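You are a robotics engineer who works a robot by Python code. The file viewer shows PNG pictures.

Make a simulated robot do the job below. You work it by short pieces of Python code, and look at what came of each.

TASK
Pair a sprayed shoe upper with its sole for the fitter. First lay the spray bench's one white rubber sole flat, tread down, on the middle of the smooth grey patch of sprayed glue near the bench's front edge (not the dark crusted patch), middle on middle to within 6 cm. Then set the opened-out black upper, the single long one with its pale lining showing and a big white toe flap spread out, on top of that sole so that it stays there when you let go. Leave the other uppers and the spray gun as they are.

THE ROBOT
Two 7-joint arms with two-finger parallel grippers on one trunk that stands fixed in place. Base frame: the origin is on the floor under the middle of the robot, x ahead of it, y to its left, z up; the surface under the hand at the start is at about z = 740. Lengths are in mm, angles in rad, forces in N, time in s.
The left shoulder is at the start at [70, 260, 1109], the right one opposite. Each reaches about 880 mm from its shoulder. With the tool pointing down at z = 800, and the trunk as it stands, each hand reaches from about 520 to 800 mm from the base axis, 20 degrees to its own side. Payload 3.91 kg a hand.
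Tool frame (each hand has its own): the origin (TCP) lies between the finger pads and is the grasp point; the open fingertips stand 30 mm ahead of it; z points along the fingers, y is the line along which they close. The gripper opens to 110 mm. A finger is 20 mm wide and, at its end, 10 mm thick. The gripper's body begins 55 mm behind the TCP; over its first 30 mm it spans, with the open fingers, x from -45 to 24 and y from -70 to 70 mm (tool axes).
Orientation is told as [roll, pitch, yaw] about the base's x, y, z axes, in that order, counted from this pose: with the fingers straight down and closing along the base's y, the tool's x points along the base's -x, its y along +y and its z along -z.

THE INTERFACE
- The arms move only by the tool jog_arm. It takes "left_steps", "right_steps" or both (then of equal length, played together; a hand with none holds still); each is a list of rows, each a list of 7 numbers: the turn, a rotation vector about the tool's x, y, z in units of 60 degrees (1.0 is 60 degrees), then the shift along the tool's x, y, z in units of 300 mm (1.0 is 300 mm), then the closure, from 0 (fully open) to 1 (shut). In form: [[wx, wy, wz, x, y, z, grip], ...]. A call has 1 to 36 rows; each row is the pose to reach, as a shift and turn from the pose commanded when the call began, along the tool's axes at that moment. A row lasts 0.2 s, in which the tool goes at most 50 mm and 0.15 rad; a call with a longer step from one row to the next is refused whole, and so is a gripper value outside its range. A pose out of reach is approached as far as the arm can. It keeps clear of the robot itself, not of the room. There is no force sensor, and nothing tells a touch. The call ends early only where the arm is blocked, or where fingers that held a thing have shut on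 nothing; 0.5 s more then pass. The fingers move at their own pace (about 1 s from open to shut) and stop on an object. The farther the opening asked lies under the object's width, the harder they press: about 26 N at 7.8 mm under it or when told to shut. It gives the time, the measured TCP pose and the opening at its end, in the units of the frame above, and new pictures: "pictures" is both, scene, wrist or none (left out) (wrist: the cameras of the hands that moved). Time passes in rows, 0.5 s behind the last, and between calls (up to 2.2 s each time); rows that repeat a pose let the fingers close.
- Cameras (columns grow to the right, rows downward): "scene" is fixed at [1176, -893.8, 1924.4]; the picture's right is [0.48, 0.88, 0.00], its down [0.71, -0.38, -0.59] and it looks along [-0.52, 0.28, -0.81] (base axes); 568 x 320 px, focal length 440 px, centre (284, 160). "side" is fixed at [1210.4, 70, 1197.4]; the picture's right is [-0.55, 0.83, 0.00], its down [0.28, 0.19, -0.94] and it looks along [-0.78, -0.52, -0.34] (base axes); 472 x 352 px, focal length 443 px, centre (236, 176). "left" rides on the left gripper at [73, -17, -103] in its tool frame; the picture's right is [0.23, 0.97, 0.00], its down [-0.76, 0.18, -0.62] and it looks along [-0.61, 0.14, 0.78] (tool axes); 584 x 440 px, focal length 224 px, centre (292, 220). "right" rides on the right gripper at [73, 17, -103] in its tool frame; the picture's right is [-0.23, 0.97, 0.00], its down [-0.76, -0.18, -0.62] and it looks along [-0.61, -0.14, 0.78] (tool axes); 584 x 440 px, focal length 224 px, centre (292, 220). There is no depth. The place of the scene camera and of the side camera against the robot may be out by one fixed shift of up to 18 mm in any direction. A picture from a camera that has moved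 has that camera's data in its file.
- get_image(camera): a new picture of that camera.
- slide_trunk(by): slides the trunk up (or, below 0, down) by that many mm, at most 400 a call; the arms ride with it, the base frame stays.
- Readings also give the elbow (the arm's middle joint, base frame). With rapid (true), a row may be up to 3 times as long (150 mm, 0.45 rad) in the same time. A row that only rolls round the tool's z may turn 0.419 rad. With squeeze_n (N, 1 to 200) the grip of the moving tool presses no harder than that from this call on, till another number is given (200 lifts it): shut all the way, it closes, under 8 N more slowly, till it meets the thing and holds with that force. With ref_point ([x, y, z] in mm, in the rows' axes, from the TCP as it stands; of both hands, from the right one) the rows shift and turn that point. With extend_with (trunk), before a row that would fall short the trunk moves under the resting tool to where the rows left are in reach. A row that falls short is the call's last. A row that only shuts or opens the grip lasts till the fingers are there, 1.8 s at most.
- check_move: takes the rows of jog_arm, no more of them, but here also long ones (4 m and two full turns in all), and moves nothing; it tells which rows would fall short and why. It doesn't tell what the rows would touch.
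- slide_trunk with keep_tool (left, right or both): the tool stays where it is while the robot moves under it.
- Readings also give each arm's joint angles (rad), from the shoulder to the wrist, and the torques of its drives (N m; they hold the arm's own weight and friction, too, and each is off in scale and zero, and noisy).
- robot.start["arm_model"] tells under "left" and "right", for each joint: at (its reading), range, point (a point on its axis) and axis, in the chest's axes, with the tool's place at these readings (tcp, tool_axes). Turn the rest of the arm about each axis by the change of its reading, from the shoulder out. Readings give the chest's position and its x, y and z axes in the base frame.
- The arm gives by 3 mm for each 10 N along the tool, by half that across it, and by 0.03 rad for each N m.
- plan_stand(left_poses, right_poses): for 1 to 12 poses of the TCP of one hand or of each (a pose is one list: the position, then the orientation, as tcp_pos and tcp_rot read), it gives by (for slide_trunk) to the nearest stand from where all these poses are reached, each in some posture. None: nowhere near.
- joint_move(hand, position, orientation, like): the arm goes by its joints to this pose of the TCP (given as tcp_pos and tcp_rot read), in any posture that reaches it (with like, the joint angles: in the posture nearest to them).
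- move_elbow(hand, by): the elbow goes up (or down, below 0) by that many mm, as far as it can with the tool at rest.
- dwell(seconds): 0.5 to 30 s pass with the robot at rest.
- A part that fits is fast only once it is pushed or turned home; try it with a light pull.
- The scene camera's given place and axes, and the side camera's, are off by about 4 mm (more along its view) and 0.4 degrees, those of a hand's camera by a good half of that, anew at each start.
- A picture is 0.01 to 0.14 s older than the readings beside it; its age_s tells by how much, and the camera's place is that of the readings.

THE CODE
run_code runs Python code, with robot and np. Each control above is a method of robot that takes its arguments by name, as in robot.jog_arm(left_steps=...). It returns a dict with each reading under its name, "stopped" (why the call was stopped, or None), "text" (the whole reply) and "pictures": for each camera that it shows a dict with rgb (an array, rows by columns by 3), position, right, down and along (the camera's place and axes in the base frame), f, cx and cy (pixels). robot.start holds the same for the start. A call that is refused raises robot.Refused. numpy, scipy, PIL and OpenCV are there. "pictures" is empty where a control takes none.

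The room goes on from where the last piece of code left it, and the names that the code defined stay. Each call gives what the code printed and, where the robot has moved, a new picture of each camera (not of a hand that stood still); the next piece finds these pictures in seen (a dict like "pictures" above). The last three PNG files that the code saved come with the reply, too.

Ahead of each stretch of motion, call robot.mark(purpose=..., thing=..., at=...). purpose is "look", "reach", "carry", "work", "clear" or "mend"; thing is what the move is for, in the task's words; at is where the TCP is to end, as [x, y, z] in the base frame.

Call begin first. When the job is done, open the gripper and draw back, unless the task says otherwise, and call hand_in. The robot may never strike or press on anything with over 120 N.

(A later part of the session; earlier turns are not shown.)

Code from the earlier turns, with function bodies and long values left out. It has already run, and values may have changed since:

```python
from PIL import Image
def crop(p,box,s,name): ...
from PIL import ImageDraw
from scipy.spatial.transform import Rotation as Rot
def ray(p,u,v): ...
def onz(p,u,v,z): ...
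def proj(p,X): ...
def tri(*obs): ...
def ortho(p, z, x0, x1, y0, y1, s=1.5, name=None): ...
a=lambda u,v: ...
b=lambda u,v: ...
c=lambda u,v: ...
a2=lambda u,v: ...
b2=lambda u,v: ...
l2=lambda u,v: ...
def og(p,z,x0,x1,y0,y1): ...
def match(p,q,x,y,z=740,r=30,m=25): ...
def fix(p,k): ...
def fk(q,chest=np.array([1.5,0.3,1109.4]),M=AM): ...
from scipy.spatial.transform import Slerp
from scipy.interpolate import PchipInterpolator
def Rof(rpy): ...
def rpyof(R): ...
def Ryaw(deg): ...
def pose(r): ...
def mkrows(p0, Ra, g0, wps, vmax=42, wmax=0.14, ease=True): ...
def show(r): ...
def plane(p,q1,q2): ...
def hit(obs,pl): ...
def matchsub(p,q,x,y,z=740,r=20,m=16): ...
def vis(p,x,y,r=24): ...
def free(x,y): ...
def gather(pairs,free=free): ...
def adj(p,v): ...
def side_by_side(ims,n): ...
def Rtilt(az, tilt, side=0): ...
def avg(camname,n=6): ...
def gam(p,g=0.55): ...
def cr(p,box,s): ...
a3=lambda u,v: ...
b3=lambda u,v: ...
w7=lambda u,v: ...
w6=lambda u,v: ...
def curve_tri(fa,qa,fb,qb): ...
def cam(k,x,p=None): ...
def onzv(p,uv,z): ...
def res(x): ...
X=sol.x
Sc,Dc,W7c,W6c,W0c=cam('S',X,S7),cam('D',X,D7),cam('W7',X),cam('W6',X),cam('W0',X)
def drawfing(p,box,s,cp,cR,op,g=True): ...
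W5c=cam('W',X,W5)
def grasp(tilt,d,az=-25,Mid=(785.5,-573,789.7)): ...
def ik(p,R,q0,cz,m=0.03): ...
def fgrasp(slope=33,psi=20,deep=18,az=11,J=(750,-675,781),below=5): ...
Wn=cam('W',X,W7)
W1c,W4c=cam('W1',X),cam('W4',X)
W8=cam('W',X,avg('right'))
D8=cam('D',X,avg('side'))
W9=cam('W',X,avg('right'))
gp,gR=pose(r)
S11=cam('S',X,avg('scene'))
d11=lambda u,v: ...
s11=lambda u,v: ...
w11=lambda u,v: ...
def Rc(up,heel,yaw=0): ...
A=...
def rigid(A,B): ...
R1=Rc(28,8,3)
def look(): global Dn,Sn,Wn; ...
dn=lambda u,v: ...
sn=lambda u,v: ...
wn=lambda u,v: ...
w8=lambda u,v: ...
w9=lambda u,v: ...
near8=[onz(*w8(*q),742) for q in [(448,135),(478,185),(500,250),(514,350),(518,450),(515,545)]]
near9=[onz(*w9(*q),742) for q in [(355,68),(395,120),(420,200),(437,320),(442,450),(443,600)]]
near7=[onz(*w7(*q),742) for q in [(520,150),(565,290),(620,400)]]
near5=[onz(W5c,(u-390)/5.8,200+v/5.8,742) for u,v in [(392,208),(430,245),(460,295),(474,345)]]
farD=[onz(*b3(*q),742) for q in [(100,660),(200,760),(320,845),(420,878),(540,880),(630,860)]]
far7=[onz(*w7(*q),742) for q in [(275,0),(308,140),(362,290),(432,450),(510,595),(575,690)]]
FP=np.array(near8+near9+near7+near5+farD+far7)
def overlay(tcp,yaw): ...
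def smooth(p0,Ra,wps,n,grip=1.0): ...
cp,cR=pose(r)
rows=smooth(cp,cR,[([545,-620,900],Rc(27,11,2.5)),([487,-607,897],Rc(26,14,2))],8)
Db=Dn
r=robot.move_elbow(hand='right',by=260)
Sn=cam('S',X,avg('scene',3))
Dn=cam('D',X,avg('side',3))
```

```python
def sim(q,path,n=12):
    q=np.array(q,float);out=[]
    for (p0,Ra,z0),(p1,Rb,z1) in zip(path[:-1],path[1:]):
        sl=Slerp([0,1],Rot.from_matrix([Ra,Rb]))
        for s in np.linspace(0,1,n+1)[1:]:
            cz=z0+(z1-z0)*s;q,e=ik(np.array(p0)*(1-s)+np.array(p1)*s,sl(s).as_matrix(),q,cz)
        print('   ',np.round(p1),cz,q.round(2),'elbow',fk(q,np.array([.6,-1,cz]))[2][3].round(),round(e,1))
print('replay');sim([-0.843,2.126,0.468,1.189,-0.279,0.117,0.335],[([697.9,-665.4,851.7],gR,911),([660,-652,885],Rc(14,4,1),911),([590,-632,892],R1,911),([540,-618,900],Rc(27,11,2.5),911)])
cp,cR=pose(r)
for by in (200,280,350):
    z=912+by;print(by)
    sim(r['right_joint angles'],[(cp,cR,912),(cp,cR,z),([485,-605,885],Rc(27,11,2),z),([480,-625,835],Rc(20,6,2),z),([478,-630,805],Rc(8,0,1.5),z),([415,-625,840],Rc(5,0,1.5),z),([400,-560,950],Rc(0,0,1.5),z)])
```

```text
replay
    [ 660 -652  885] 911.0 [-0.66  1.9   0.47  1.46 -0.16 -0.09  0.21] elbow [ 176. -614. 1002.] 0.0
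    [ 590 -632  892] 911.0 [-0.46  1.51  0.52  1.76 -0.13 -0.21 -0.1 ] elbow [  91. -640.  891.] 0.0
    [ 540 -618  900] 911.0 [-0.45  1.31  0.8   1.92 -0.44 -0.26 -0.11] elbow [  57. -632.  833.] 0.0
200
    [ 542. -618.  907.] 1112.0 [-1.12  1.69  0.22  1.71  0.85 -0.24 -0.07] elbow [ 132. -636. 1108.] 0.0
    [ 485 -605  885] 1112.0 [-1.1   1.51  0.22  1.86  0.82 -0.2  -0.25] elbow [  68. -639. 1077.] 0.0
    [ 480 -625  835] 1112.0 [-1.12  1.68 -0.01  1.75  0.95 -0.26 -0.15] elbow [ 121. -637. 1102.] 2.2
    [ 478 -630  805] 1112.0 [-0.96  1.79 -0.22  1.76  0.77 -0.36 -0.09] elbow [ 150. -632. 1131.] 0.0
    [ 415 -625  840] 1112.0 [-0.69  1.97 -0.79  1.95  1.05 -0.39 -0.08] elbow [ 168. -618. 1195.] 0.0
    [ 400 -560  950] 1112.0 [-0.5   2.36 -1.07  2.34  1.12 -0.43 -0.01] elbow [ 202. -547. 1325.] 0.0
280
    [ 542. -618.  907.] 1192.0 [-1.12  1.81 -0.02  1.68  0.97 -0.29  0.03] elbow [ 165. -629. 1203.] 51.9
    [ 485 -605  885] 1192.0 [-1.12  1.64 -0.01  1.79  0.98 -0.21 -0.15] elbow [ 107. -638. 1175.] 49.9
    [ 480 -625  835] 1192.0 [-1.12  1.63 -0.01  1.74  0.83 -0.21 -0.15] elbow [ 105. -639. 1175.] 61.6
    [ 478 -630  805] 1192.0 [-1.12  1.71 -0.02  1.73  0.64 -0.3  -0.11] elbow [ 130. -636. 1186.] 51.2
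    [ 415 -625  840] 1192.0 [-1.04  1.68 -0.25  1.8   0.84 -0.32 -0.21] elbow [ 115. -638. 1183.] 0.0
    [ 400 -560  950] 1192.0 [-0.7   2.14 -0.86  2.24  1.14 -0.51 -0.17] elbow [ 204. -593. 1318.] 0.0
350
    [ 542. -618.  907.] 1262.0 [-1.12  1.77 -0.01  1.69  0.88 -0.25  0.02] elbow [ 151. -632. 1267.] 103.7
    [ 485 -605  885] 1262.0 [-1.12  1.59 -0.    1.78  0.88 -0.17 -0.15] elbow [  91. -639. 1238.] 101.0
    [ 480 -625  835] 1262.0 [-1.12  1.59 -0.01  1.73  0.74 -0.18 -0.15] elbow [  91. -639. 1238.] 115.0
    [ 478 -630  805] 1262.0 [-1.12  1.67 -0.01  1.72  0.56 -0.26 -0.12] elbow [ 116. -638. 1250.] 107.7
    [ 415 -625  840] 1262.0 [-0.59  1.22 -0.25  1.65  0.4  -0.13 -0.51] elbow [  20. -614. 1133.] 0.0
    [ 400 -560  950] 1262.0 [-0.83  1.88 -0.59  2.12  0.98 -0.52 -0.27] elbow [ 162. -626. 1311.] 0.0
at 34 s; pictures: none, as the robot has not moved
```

```python
for by in (70,100,130,160):
    z=912+by;print(by)
    sim(r['right_joint angles'],[(cp,cR,912),(cp,cR,z),([485,-605,885],Rc(26,11,2),z),([482,-615,860],Rc(23,9,2),z),([480,-625,835],Rc(18,6,2),z),([478,-630,805],Rc(8,0,1.5),z),([415,-625,840],Rc(5,0,1.5),z),([400,-560,950],Rc(0,0,1.5),z)],n=20)
```

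```text
70
    [ 542. -618.  907.] 982.0 [-1.12  1.4   0.99  1.9   0.06 -0.22 -0.13] elbow [  44. -638.  951.] 0.0
    [ 485 -605  885] 982.0 [-1.12  1.23  1.01  2.06  0.01 -0.25 -0.19] elbow [ -13. -627.  924.] 0.0
    [ 482 -615  860] 982.0 [-1.12  1.23  0.97  2.03 -0.01 -0.23 -0.22] elbow [ -14. -626.  922.] 0.0
    [ 480 -625  835] 982.0 [-1.12  1.24  0.97  1.99 -0.1  -0.23 -0.24] elbow [ -12. -627.  923.] 0.0
    [ 478 -630  805] 982.0 [-1.12  1.28  1.01  1.98 -0.32 -0.31 -0.24] elbow [   2. -631.  931.] 0.0
    [ 415 -625  840] 982.0 [-1.12  1.12  1.3   2.13 -0.67 -0.27 -0.15] elbow [ -51. -614.  914.] 0.0
    [ 400 -560  950] 982.0 [-1.11  1.32  1.82  2.33 -1.33 -0.18  0.4 ] elbow [  10. -635.  961.] 0.0
100
    [ 542. -618.  907.] 1012.0 [-1.12  1.42  0.87  1.88  0.19 -0.21 -0.15] elbow [  49. -639.  980.] 0.0
    [ 485 -605  885] 1012.0 [-1.12  1.25  0.88  2.04  0.14 -0.23 -0.24] elbow [  -9. -627.  952.] 0.0
    [ 482 -615  860] 1012.0 [-1.12  1.25  0.84  2.    0.12 -0.21 -0.27] elbow [  -9. -627.  951.] 0.0
    [ 480 -625  835] 1012.0 [-1.12  1.26  0.84  1.96  0.03 -0.21 -0.28] elbow [  -6. -628.  952.] 0.0
    [ 478 -630  805] 1012.0 [-1.12  1.29  0.88  1.95 -0.19 -0.3  -0.28] elbow [   6. -631.  959.] 0.0
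    [ 415 -625  840] 1012.0 [-1.12  1.1   1.18  2.11 -0.56 -0.28 -0.23] elbow [ -55. -611.  938.] 0.0
    [ 400 -560  950] 1012.0 [-1.12  1.27  1.71  2.35 -1.21 -0.25  0.35] elbow [  -6. -631.  980.] 0.0
130
    [ 542. -618.  907.] 1042.0 [-1.12  1.45  0.72  1.85  0.34 -0.19 -0.17] elbow [  59. -639. 1011.] 0.0
    [ 485 -605  885] 1042.0 [-1.12  1.28  0.74  2.    0.28 -0.21 -0.28] elbow [  -0. -629.  983.] 0.0
    [ 482 -615  860] 1042.0 [-1.12  1.28  0.7   1.96  0.26 -0.19 -0.3 ] elbow [   1. -629.  982.] 0.0
    [ 480 -625  835] 1042.0 [-1.12  1.29  0.7   1.92  0.18 -0.2  -0.31] elbow [   4. -630.  984.] 0.0
    [ 478 -630  805] 1042.0 [-1.12  1.32  0.75  1.92 -0.04 -0.29 -0.32] elbow [  15. -633.  990.] 0.0
    [ 415 -625  840] 1042.0 [-1.12  1.1   1.05  2.08 -0.43 -0.29 -0.3 ] elbow [ -57. -610.  964.] 0.0
    [ 400 -560  950] 1042.0 [-1.12  1.22  1.58  2.36 -1.1  -0.31  0.27] elbow [ -19. -627.  999.] 0.0
160
    [ 542. -618.  907.] 1072.0 [-1.12  1.51  0.56  1.8   0.5  -0.19 -0.16] elbow [  77. -640. 1046.] 0.0
    [ 485 -605  885] 1072.0 [-1.12  1.33  0.58  1.95  0.44 -0.19 -0.3 ] elbow [  15. -632. 1017.] 0.0
    [ 482 -615  860] 1072.0 [-1.12  1.34  0.54  1.91  0.43 -0.18 -0.3 ] elbow [  19. -633. 1018.] 0.0
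    [ 480 -625  835] 1072.0 [-1.12  1.35  0.54  1.87  0.35 -0.18 -0.31] elbow [  23. -634. 1019.] 0.0
    [ 478 -630  805] 1072.0 [-1.12  1.37  0.59  1.87  0.12 -0.28 -0.33] elbow [  30. -635. 1024.] 0.0
    [ 415 -625  840] 1072.0 [-1.12  1.1   0.93  2.05 -0.3  -0.28 -0.37] elbow [ -55. -610.  991.] 0.0
    [ 400 -560  950] 1072.0 [-1.12  1.18  1.45  2.36 -0.98 -0.37  0.18] elbow [ -31. -623. 1019.] 0.0
at 34 s; pictures: none, as the robot has not moved
```

```python
robot.mark(purpose='mend',thing='opened-out black upper',at=[542,-618,907])
r=robot.slide_trunk(by=140,keep_tool='right');show(r)
cp,cR=pose(r)
WP=[([485,-607,885],Rc(26,11,2),1),([482,-615,860],Rc(23,9,2),1),([480,-625,835],Rc(18,6,2),1),([478,-630,805],Rc(8,0,1.5),1),([415,-625,835],Rc(8,0,1.5),1),([410,-560,950],Rc(0,0,1.5),1)]
rows,pts=mkrows(cp,cR,1,WP,vmax=25,wmax=0.1)
print(robot.check_move(right_steps=rows)['text'])
look()
```

```text
stopped None
time_s 37.1
right_tcp_pos [541.9, -617.4, 907.8]
right_tcp_rot [-1.505, 0.025, 1.538]
right_opening 2.8
right_joint angles [-1.173, 1.478, 0.714, 1.834, 0.401, -0.192, -0.166]
right_joint torques [6.73, 7.02, 9.58, 1.57, 3.18, 0.16, -0.08]
right_elbow [65.8, -638.8, 1025.6]
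chest position [0.2, -1.1, 1051.7]
every row is in reach
at 37 s; pictures: scene, left, side, a.png, b.png, c.png
```

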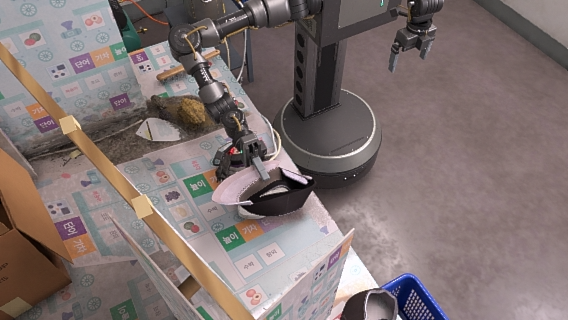

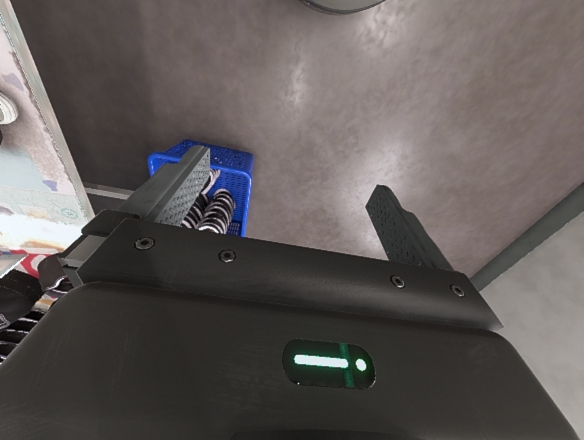

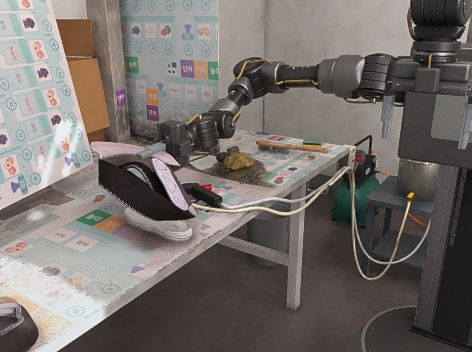

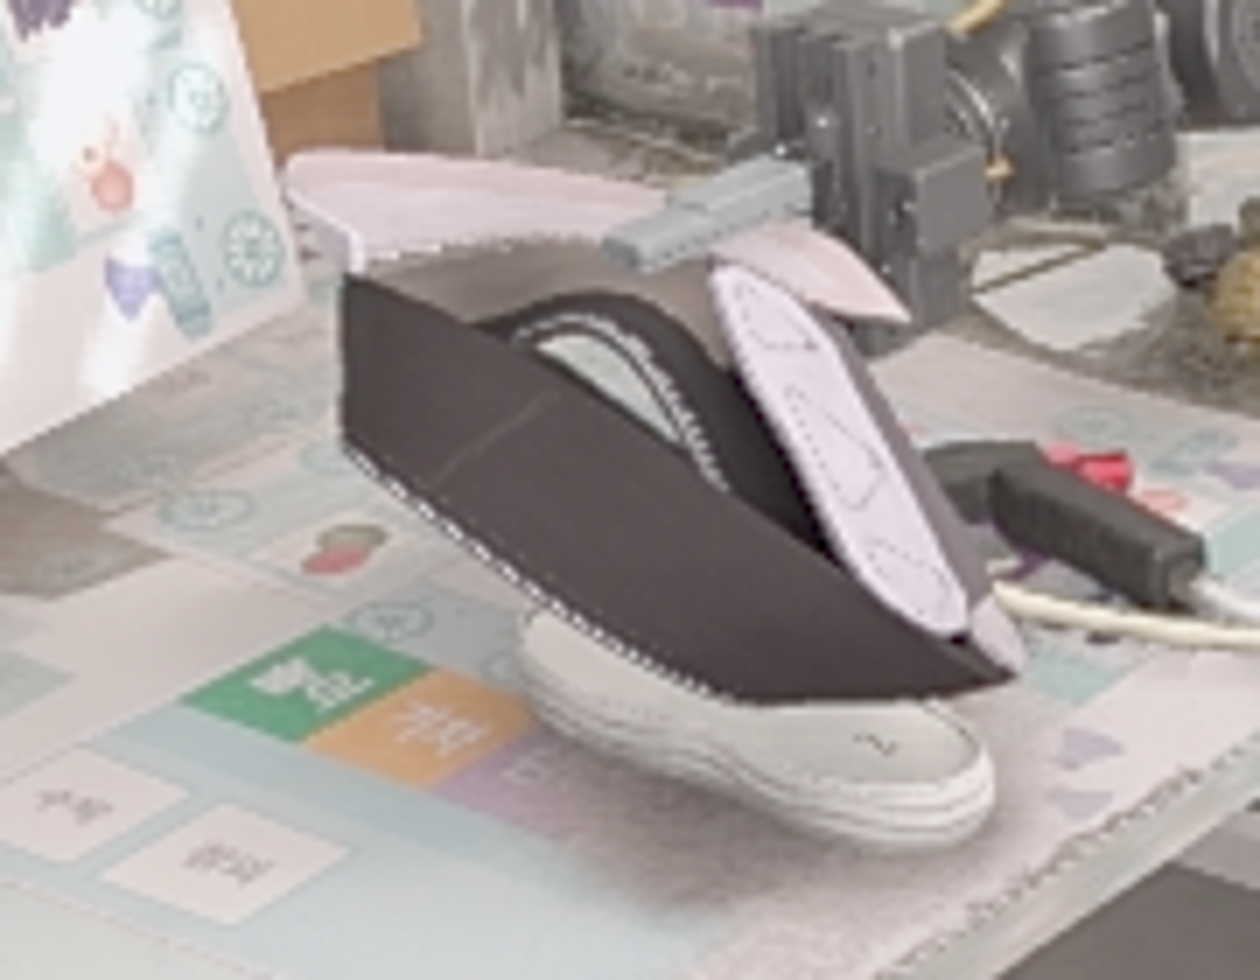

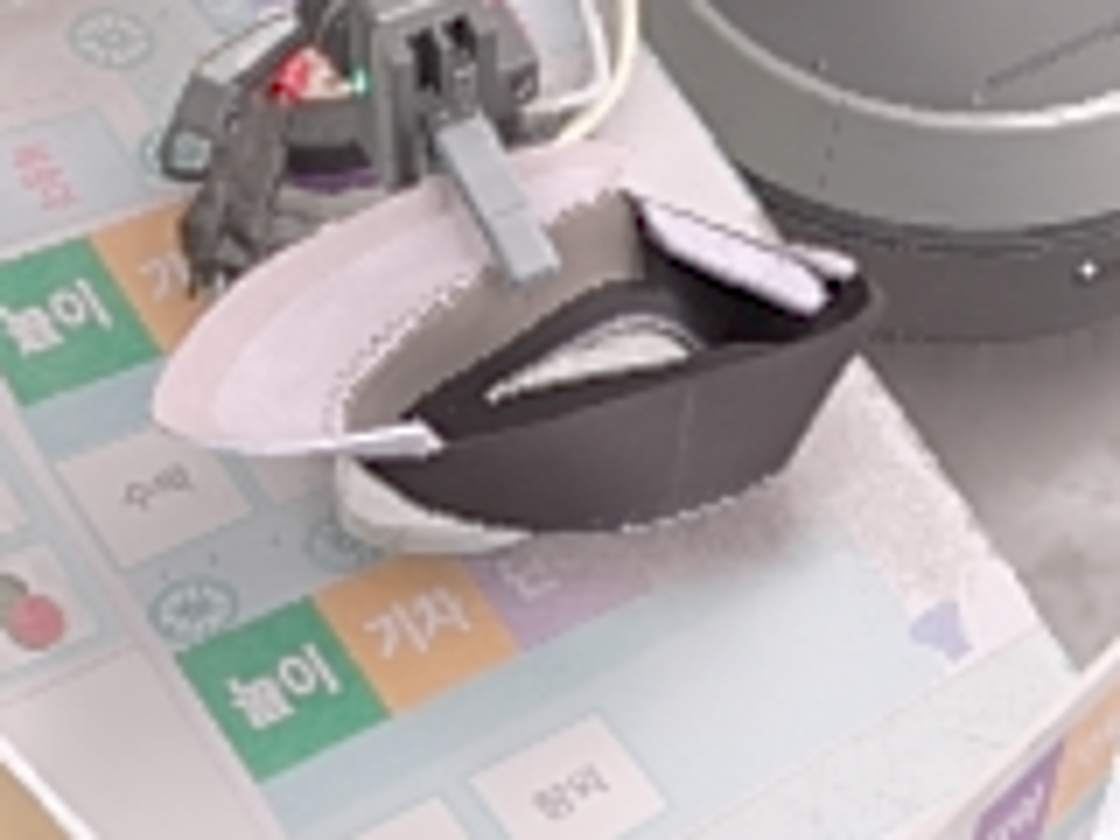

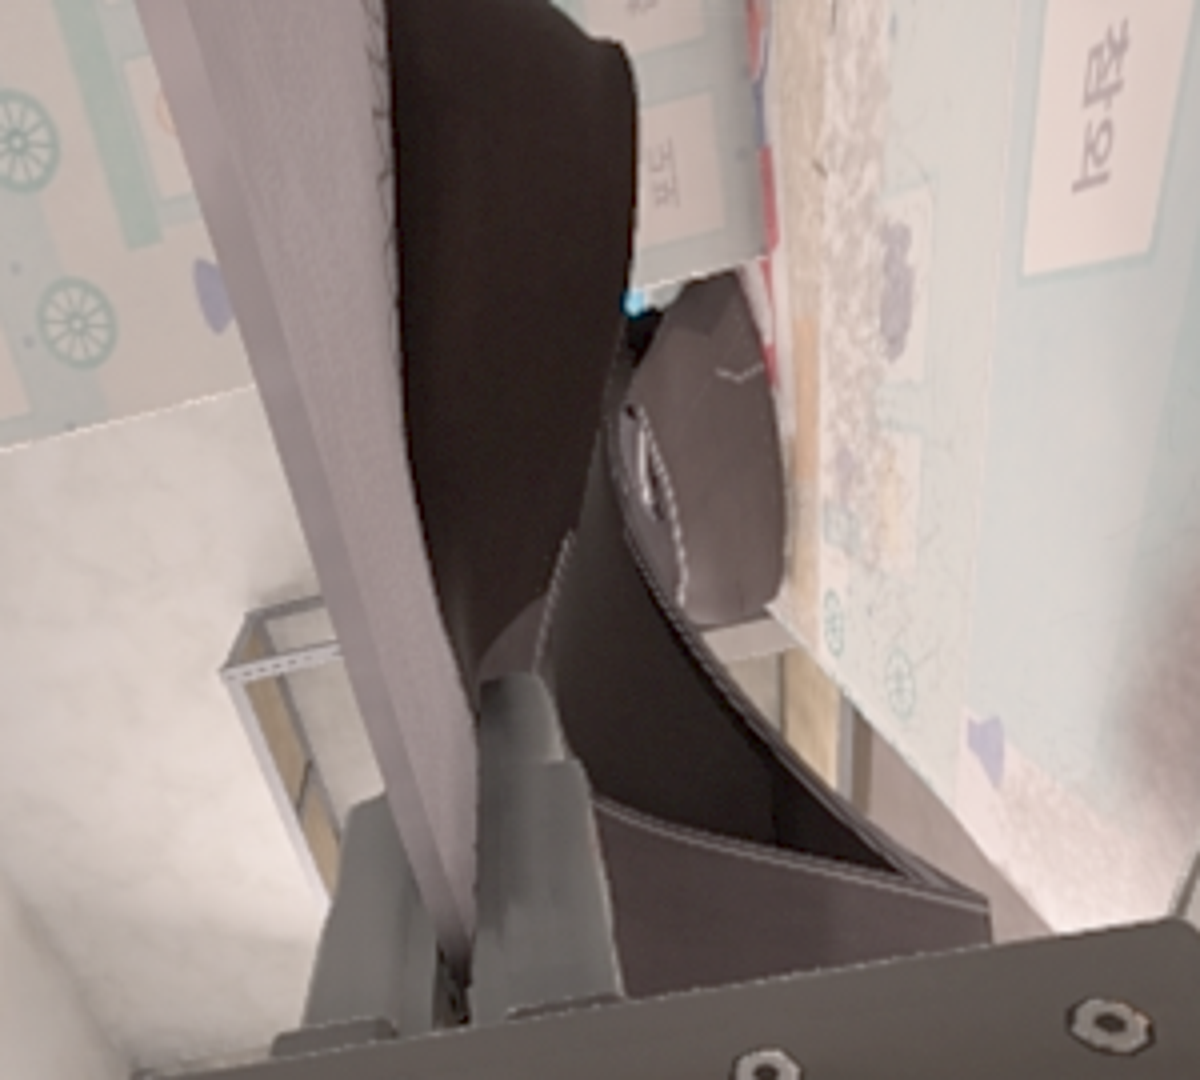

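```python
curve_tri(wn,[(625,510),(680,630),(760,730),(840,815),(910,868),(985,902)],dn,[(343,440),(440,520),(560,610),(660,672),(750,705),(820,703),(930,697)])
curve_tri(wn,[(625,510),(680,630),(760,730),(840,815),(910,868),(985,902)],sn,[(360,462),(420,500),(520,526),(600,530),(700,512),(780,472),(830,390)])
print(tri(dn(1015,680),sn(884,295)))
print(cp)
```

```text
(625, 510) (array([ 662. , -622.7,  865.1]), [0.0, 0.0]) [399. 487.]
   (680, 630) (array([ 664.1, -588.8,  854.1]), [0.1, 0.1]) [477. 547.]
   (760, 730) (array([ 656.7, -558.4,  836.1]), [0.1, 0.1]) [575. 619.]
   (840, 815) (array([ 643. , -534.3,  818.6]), [0.0, 0.0]) [674. 677.]
   (910, 868) (array([ 625.7, -525.3,  806.3]), [0.1, 0.1]) [740. 701.]
   (985, 902) (array([ 605.2, -527. ,  796.9]), [0.0, 0.0]) [786. 704.]
   (625, 510) (array([ 662.7, -622.6,  864.9]), [0.1, 0.1]) [635. 524.]
   (680, 630) (array([ 664.9, -588.4,  853.8]), [0.0, 0.0]) [714. 505.]
   (760, 730) (array([ 656. , -558.6,  836.2]), [0.0, 0.0]) [767. 479.]
   (840, 815) (array([ 640.7, -536. ,  819.5]), [0.0, 0.0]) [795. 448.]
   (910, 868) (array([ 628.2, -522.9,  805. ]), [0.0, 0.0]) [806. 429.]
   (985, 902) (array([ 618.4, -514.5,  789. ]), [0.1, 0.1]) [810. 423.]
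(array([ 585.2, -458.7,  811.6]), [4.3, 4.3])
[ 541.9 -617.4  907.8]
at 37 s; pictures: none, as the robot has not moved
```

```python
robot.mark(purpose='carry',thing='opened-out black upper',at=[478,-630,806])
rows=smooth(cp,cR,[([503,-605,897],Rc(27,11,2)),([491,-602,877],Rc(27,11,2))],7)
ck=robot.check_move(right_steps=rows)['text'];print(ck)
if 'every row' in ck:
    r=robot.jog_arm(right_steps=rows);show(r)
look()
```

```text
every row is in reach
stopped None
time_s 39.0
right_tcp_pos [491.1, -601.4, 878.0]
right_tcp_rot [-1.499, 0.009, 1.519]
right_opening 2.8
right_joint angles [-0.843, 1.213, 0.52, 1.97, 0.232, -0.194, -0.356]
right_joint torques [4.19, 13.47, 8.7, 2.15, 2.98, 0.4, -0.04]
right_elbow [0.4, -621.0, 954.8]
chest position [0.8, 0.0, 1054.2]
at 39 s; pictures: scene, right, side, a.png, b.png, c.png
```

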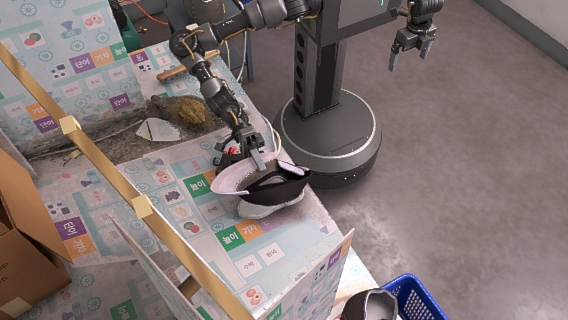

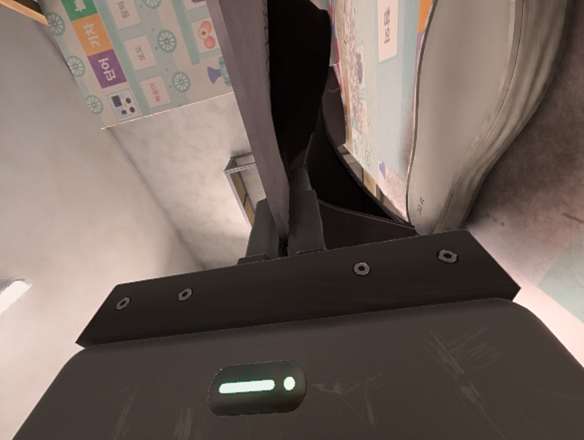

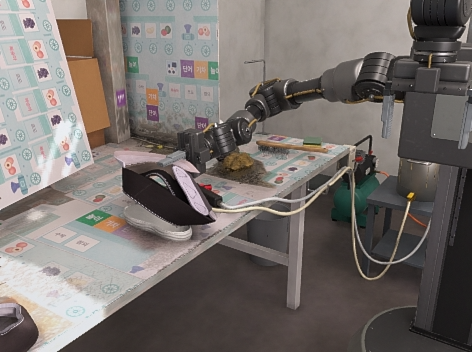

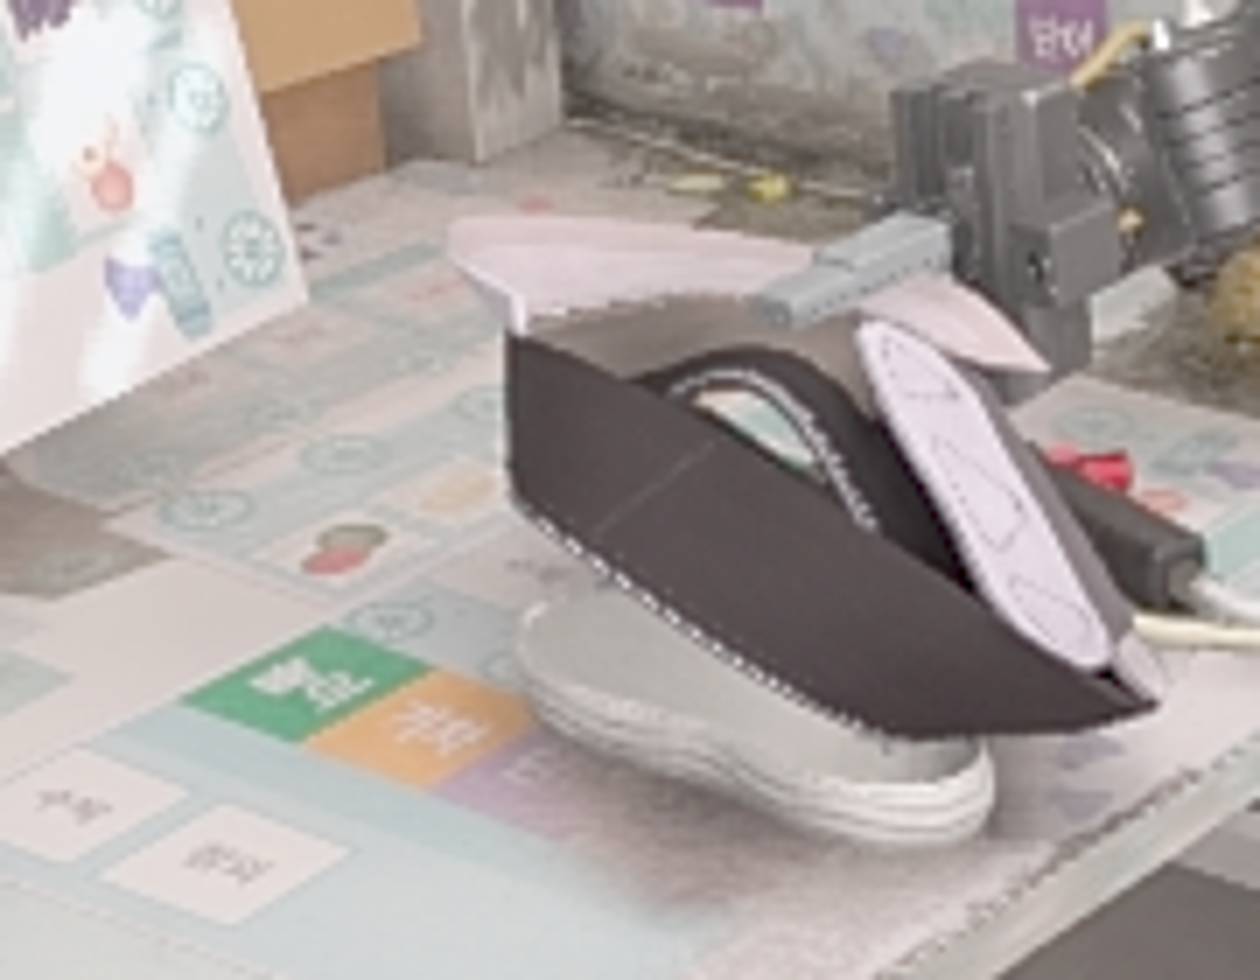

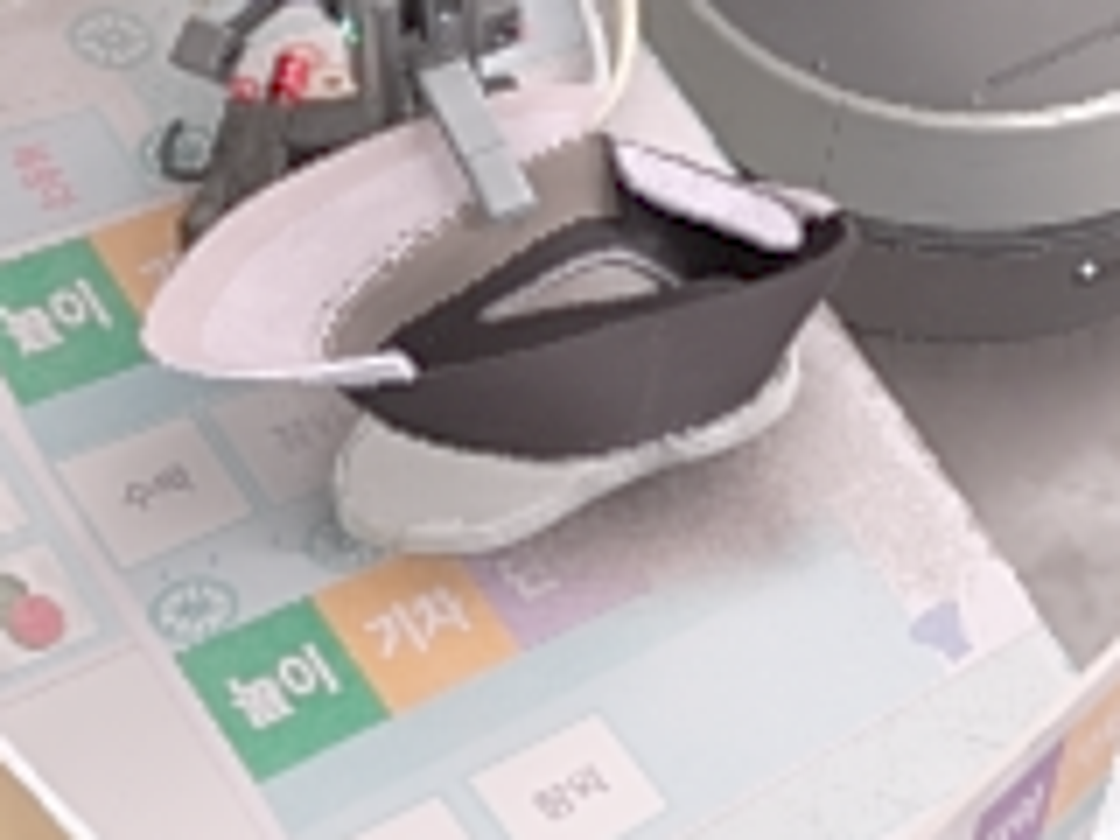

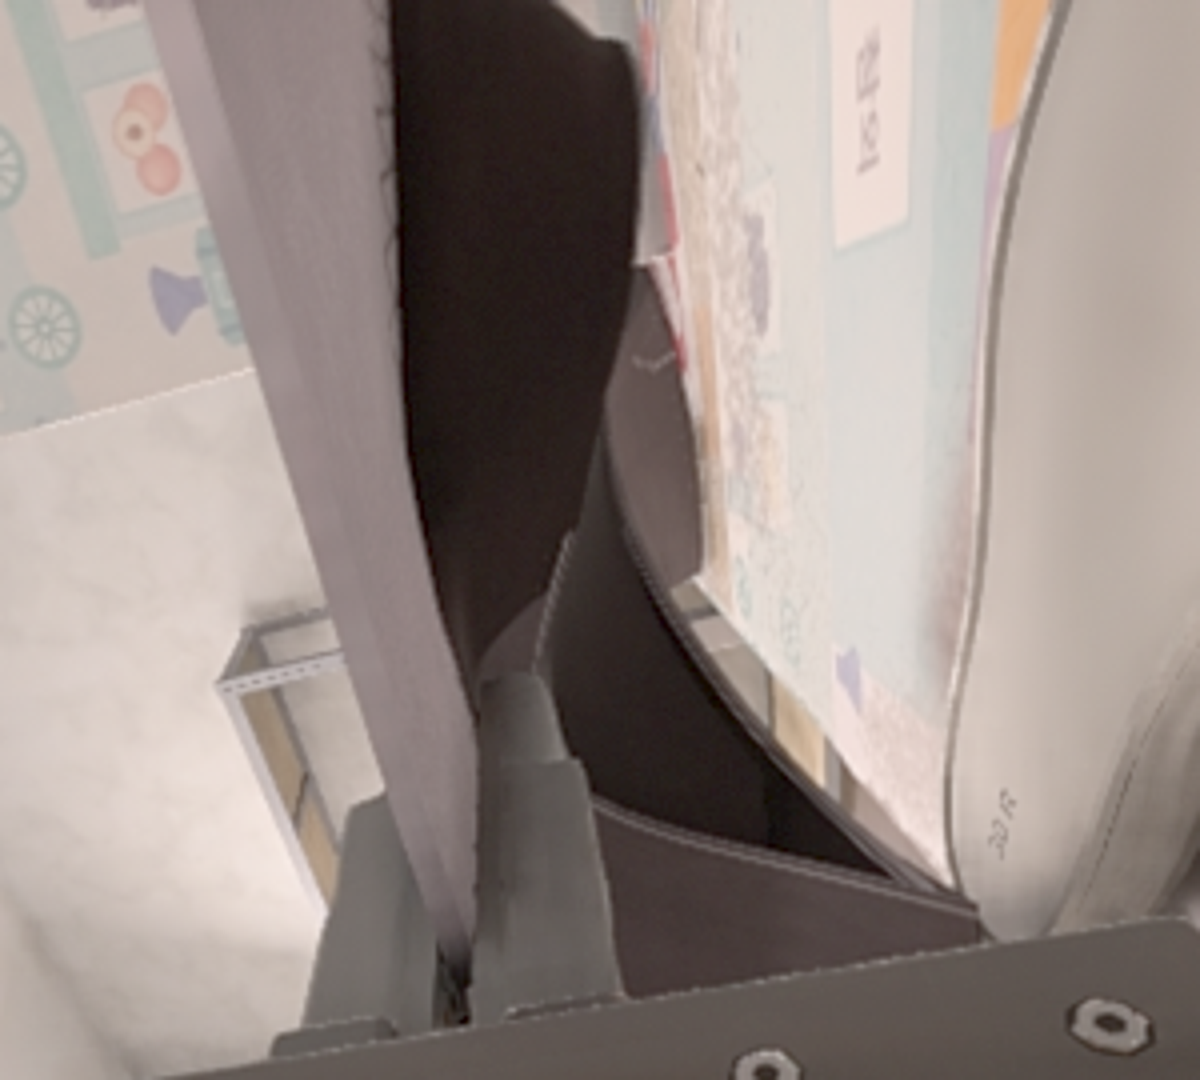

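```python
print(tri(dn(920,740),wn(978,910)),tri(dn(940,739),wn(978,910)),tri(sn(760,392),wn(978,910)))
print('text',tri((D8,50+878/7,120+742/7),wn(1002,825)),onz(D8,50+878/7,120+742/7,763),onz(*wn(1002,825),763))
print('sole far edge',[onz(*wn(*q),766).round() for q in [(1055,0),(1000,200),(982,400),(972,600),(945,780),(955,890),(985,935)]])
print('sole near edge',[onz(*wn(*q),766).round() for q in [(1195,650),(1130,770),(1070,925)]])
cp,cR=pose(r)
sim(r['right_joint angles'],[(cp,cR,1054),([486,-612,862],Rc(25,10,2),1054),([480,-625,835],Rc(18,6,2),1054),([478,-630,805],Rc(8,0,1.5),1054),([420,-625,835],Rc(8,0,1.5),1054)])
```

```text
(array([ 557.6, -512.7,  769.7]), [2.9, 2.9]) (array([ 555.8, -510.2,  769.7]), [0.2, 0.2]) (array([ 572.1, -506.7,  758.2]), [9.6, 9.6])
text (array([ 559.5, -532.3,  764.2]), [0.2, 0.2]) [ 557.79781186 -534.05949341  763.        ] [ 561.38267616 -530.62875704  763.        ]
sole far edge [array([ 569., -679.,  766.]), array([ 580., -655.,  766.]), array([ 581., -622.,  766.]), array([ 578., -582.,  766.]), array([ 584., -532.,  766.]), array([ 574., -502.,  766.]), array([ 558., -500.,  766.])]
sole near edge [array([ 512., -595.,  766.]), array([ 520., -569.,  766.]), array([ 528., -527.,  766.])]
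    [ 486 -612  862] 1054.0 [-0.87  1.21  0.52  1.94  0.22 -0.17 -0.36] elbow [  -3. -620.  956.] 0.0
    [ 480 -625  835] 1054.0 [-0.94  1.24  0.58  1.91  0.11 -0.18 -0.37] elbow [  -2. -624.  969.] 0.0
    [ 478 -630  805] 1054.0 [-1.    1.3   0.63  1.9  -0.04 -0.29 -0.35] elbow [  14. -630.  988.] 0.0
    [ 420 -625  835] 1054.0 [-1.12  1.1   0.93  2.06 -0.25 -0.28 -0.38] elbow [ -56. -610.  973.] 0.0
at 39 s; pictures: none, as the robot has not moved
```

```python
robot.mark(purpose='carry',thing='opened-out black upper',at=[477,-632,806])
rows=smooth(cp,cR,[([490.5,-602,870],Rc(26,10.5,2)),([484,-615,850],Rc(22,8,2)),([478,-626,828],Rc(17,4,1.5))],7)
ck=robot.check_move(right_steps=rows)['text'];print(ck)
if 'every row' in ck:
    r=robot.jog_arm(right_steps=rows);show(r)
look()
```

```text
every row is in reach
stopped None
time_s 41.3
right_tcp_pos [477.2, -627.0, 827.6]
right_tcp_rot [-1.311, 0.119, 1.512]
right_opening 2.8
right_joint angles [-0.827, 1.168, 0.569, 1.916, -0.007, -0.215, -0.438]
right_joint torques [3.34, 14.0, 9.14, 2.84, 2.82, 0.21, -0.17]
right_elbow [-10.8, -616.2, 944.0]
chest position [-0.0, -0.6, 1051.9]
at 41 s; pictures: scene, right, side, a.png, b.png, c.png
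```

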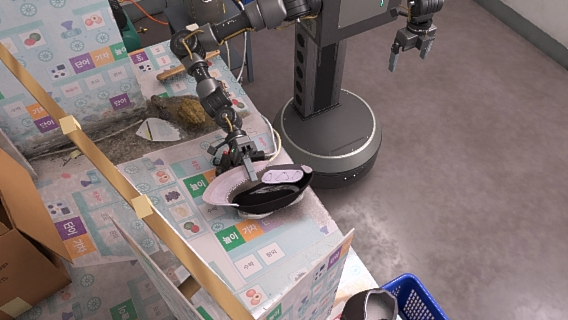

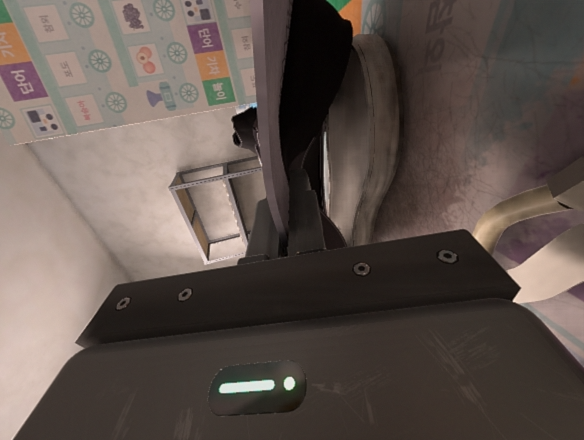

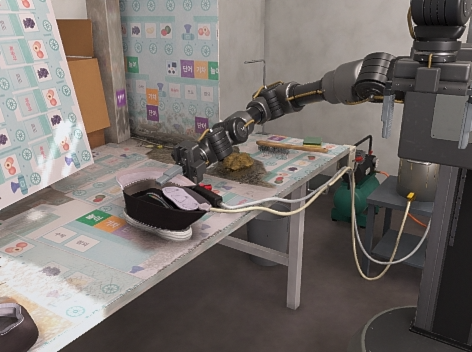

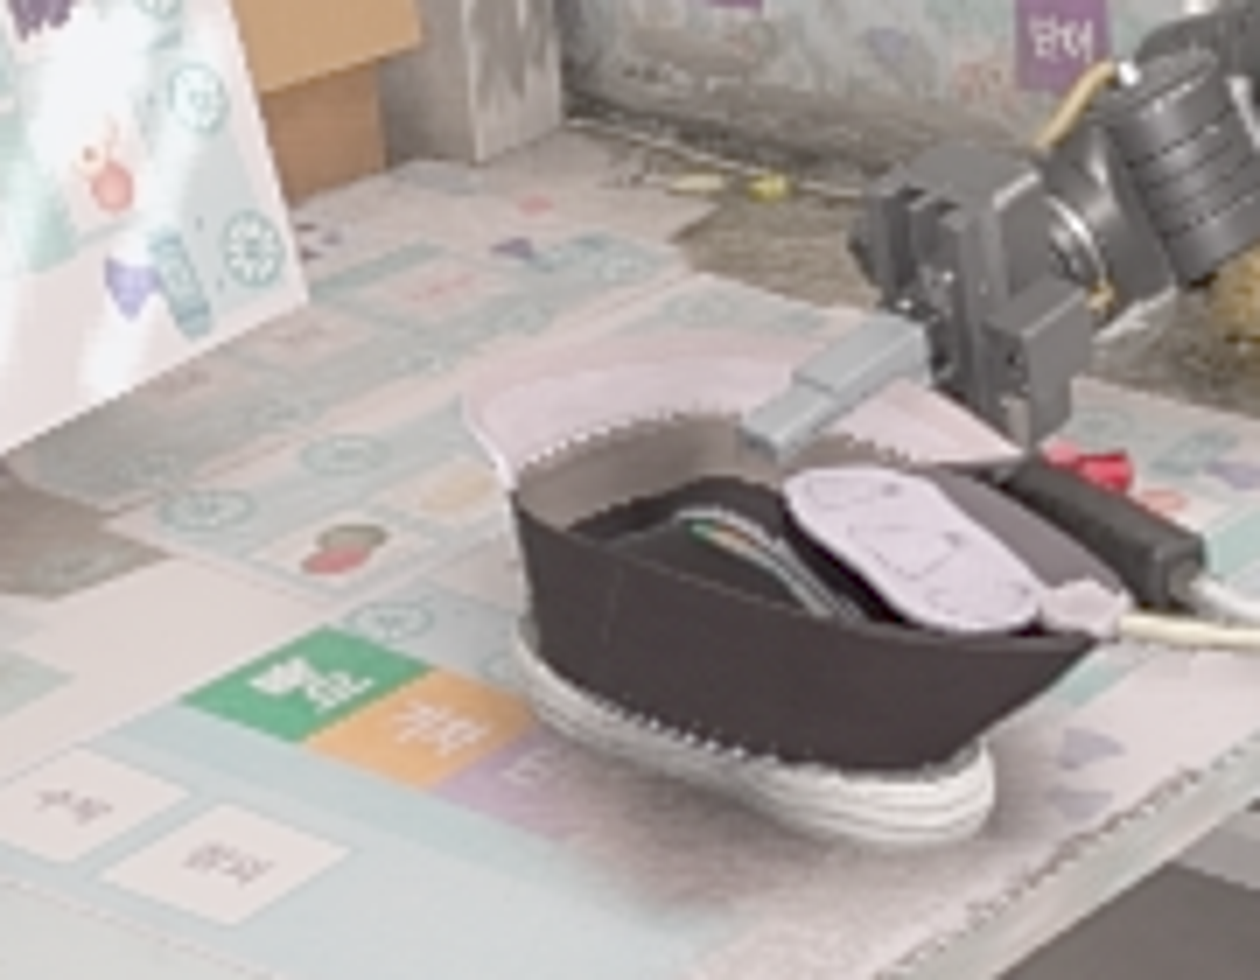

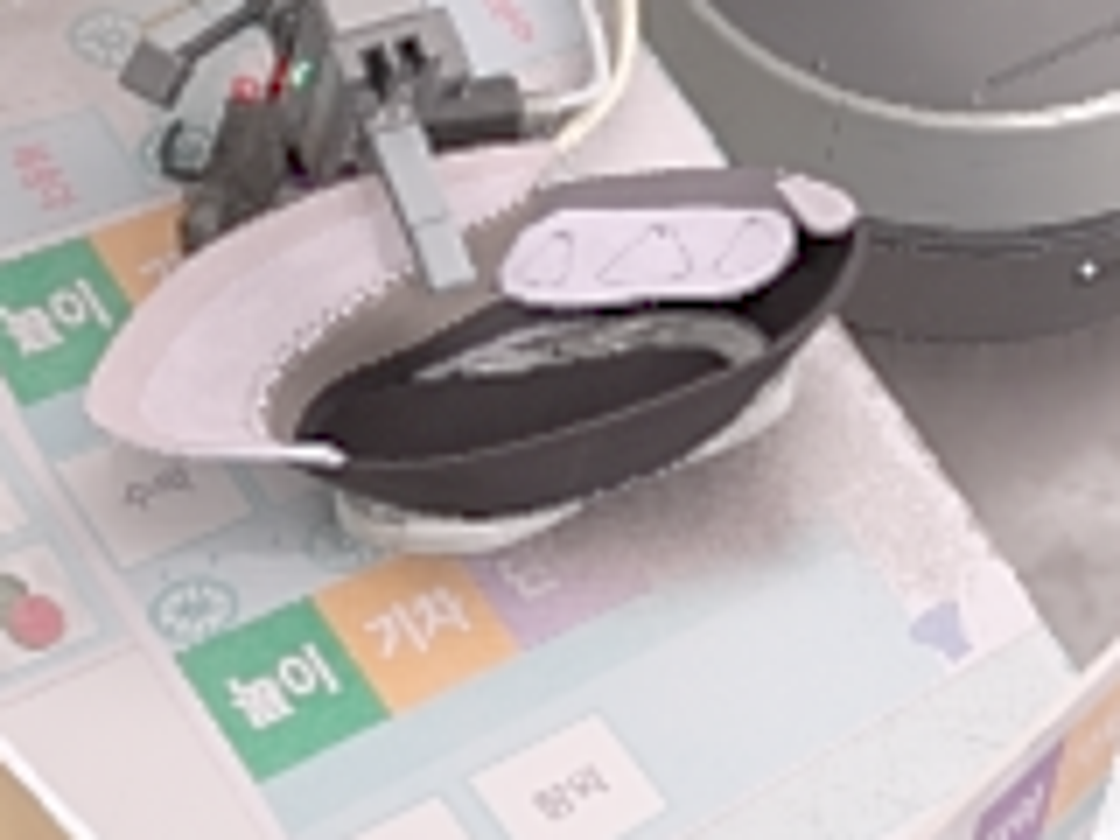

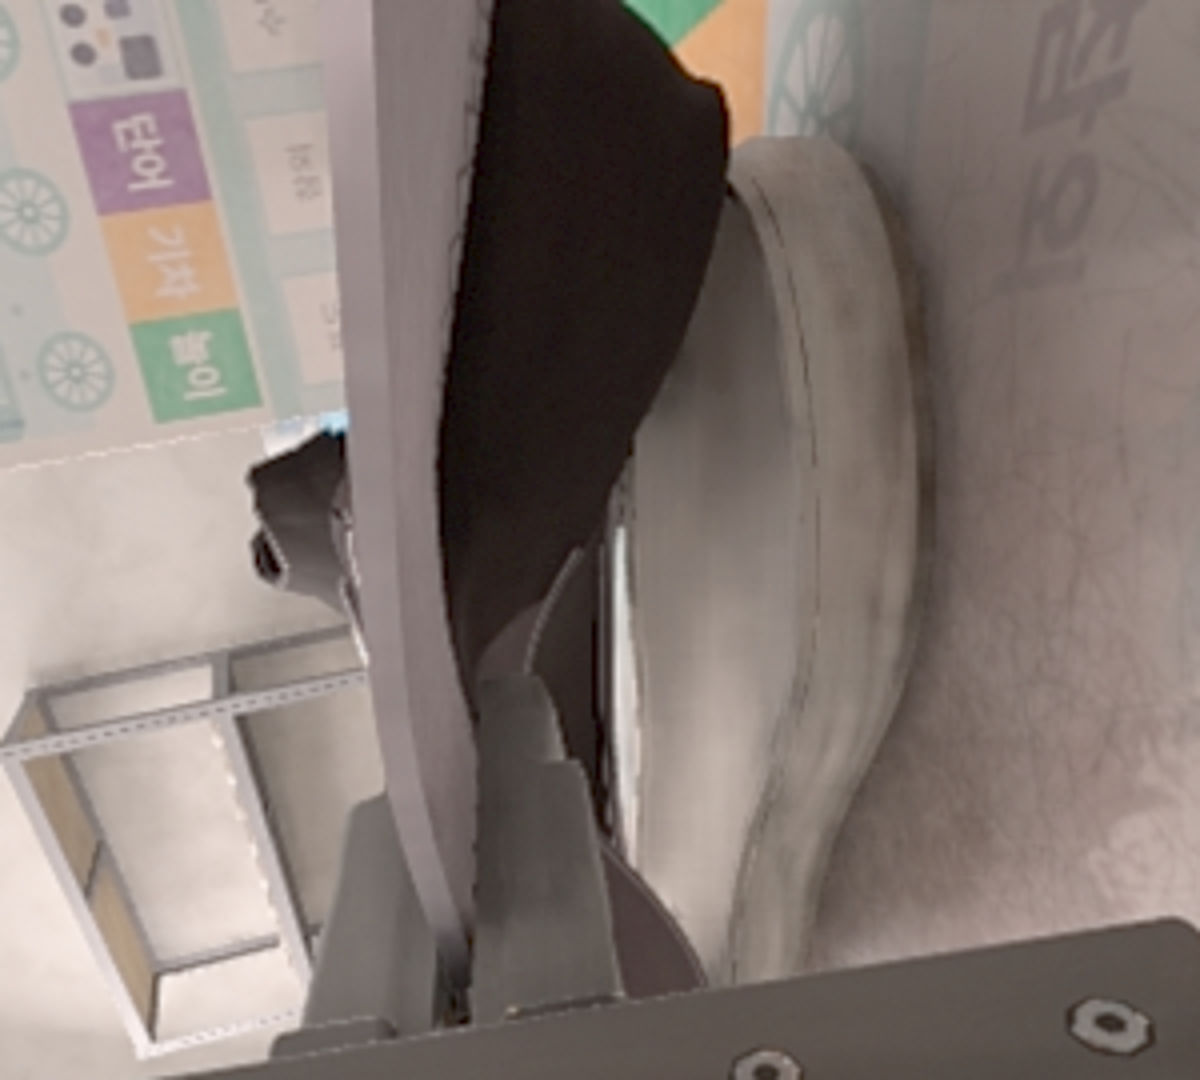

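```python
cp,cR=pose(r)
fin=np.array([477,-632,805.]);T=lambda Q:(Rot.from_euler('z',1.5,degrees=True).apply(np.array(Q)-gp)+fin).round()
for n,o,rest in [('mark1',(dn(893,488),sn(565,234)),A[0]),('mark2',(dn(953,539),sn(658,230)),A[1]),('mark3',(dn(1003,587),sn(755,222)),A[2]),('flap end',(dn(512,488),sn(345,461)),A[3]),('tab',(dn(1112,637),sn(857,215)),A[5])]:
    print(n,tri(*o),'planned',T(rest))
print('far edge');curve_tri(dn,[(545,662),(600,700),(680,735),(760,757),(850,772),(920,768)],sn,[(330,485),(380,505),(450,518),(540,510),(640,478),(720,430),(770,370)])
print([onz(*dn(*q),767).round() for q in [(535,650),(600,700),(680,735),(760,757),(850,772),(920,768),(960,748)]])
print('near edge');curve_tri(wn,[(720,200),(690,320),(645,420),(600,520),(560,575),(530,650),(620,860),(690,950)],sn,[(415,375),(470,348),(550,325),(620,316),(690,308),(740,322),(762,345)])
print('sole near top',[onz(*wn(*q),766).round() for q in [(730,160),(770,230),(795,320),(810,450),(812,620),(785,740),(745,850),(730,980)]])
print('sole near bottom',[onz(*wn(*q),742).round() for q in [(850,150),(900,220),(928,330),(935,480),(915,650),(850,810),(812,950)]])
for up in (10,6,3):
    R=Rc(up,0,1.5);print(up,[(fin+R@np.array(v)).round() for v in [(-20,62,-55),(20,62,-55),(-20,62,-85),(-20,58,-125),(73,35,-103),(-45,20,-60)]])
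print('hose',tri((Wn,520,198),(W1c,*proj(W1c,[424,-628,755]))))
```

```text
mark1 (array([ 502.8, -571.4,  823.7]), [0.2, 0.2]) planned [ 504. -577.  811.]
mark2 (array([ 517.6, -533.6,  819.1]), [0.2, 0.2]) planned [ 521. -538.  816.]
mark3 (array([ 536.4, -495.8,  819.5]), [2.2, 2.2]) planned [ 537. -501.  820.]
flap end (array([ 552.2, -700.9,  811.4]), [0.3, 0.3]) planned [ 554. -703.  813.]
tab (array([ 547.1, -449.9,  814.7]), [2.3, 2.3]) planned [ 553. -455.  823.]
far edge
   (545, 662) (array([ 574.1, -665.7,  764.5]), [1.0, 1.0]) [451. 518.]
   (600, 700) (array([ 542.4, -676.8,  734.3]), [0.0, 0.0]) [400. 509.]
   (680, 735) (array([ 596.2, -582.5,  768. ]), [0.0, 0.0]) [646. 474.]
   (760, 757) (array([ 592.6, -551.9,  767.2]), [0.1, 0.1]) [704. 440.]
   (850, 772) (array([ 582. , -524.3,  765.2]), [0.0, 0.0]) [747. 398.]
   (920, 768) (array([ 572.2, -506.9,  765.6]), [2.5, 2.5]) [770. 370.]
[array([ 575., -671.,  767.]), array([ 590., -624.,  767.]), array([ 595., -584.,  767.]), array([ 592., -552.,  767.]), array([ 585., -522.,  767.]), array([ 571., -506.,  767.]), array([ 553., -504.,  767.])]
near edge
   (720, 200) (array([ 510.3, -673.4,  781.2]), [22.4, 22.4]) [415. 375.]
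   (690, 320) (array([ 513.2, -666.9,  783. ]), [15.4, 15.4]) [415. 375.]
   (645, 420) (array([ 516.4, -660.9,  787.9]), [8.6, 8.6]) [415. 375.]
   (600, 520) (array([ 518.6, -654.4,  793.9]), [1.0, 1.0]) [415. 375.]
   (560, 575) (array([ 521.9, -646.8,  800.3]), [0.0, 0.0]) [432. 367.]
   (530, 650) (array([ 524.9, -633.6,  806.3]), [0.1, 0.1]) [461. 352.]
   (620, 860) (array([ 524.4, -583.9,  791.5]), [0.0, 0.0]) [565. 323.]
   (690, 950) (array([ 524.3, -554.1,  775.4]), [0.0, 0.0]) [625. 315.]
sole near top [array([ 529., -701.,  766.]), array([ 516., -691.,  766.]), array([ 508., -680.,  766.]), array([ 502., -663.,  766.]), array([ 498., -639.,  766.]), array([ 504., -615.,  766.]), array([ 517., -584.,  766.]), array([ 522., -543.,  766.])]
sole near bottom [array([ 535., -701.,  742.]), array([ 520., -690.,  742.]), array([ 510., -676.,  742.]), array([ 504., -655.,  742.]), array([ 503., -627.,  742.]), array([ 517., -587.,  742.]), array([ 526., -542.,  742.])]
10 [array([ 403., -615.,  765.]), array([ 401., -655.,  772.]), array([ 376., -612.,  777.]), array([ 340., -607.,  795.]), array([ 365., -698.,  824.]), array([ 416., -584.,  801.])]
6 [array([ 401., -615.,  771.]), array([ 399., -654.,  778.]), array([ 374., -612.,  784.]), array([ 340., -607.,  805.]), array([ 367., -698.,  831.]), array([ 416., -584.,  806.])]
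3 [array([ 399., -615.,  775.]), array([ 398., -654.,  781.]), array([ 373., -612.,  789.]), array([ 340., -607.,  812.]), array([ 368., -698.,  836.]), array([ 416., -584.,  810.])]
hose (array([ 426.2, -635.4,  742.5]), [0.4, 0.4])
at 41 s; pictures: none, as the robot has not moved
```

```python
robot.mark(purpose='carry',thing='opened-out black upper',at=[480,-628,806])
rows=smooth(cp,cR,[([480,-628,805.5],Rc(4,0,1.5))],5)
ck=robot.check_move(right_steps=rows)['text'];print(ck)
if 'every row' in ck:
    r=robot.jog_arm(right_steps=rows);show(r)
look()
```

```text
every row is in reach
stopped None
time_s 42.6
right_tcp_pos [479.1, -626.7, 805.3]
right_tcp_rot [-1.077, 0.161, 1.542]
right_opening 2.8
right_joint angles [-0.836, 1.26, 0.632, 1.902, -0.288, -0.312, -0.328]
right_joint torques [4.27, 13.87, 8.84, 2.22, 2.58, 0.01, -0.03]
right_elbow [14.0, -625.4, 969.2]
chest position [-0.2, -1.0, 1053.3]
at 43 s; pictures: scene, right, side, a.png, b.png, c.png
```

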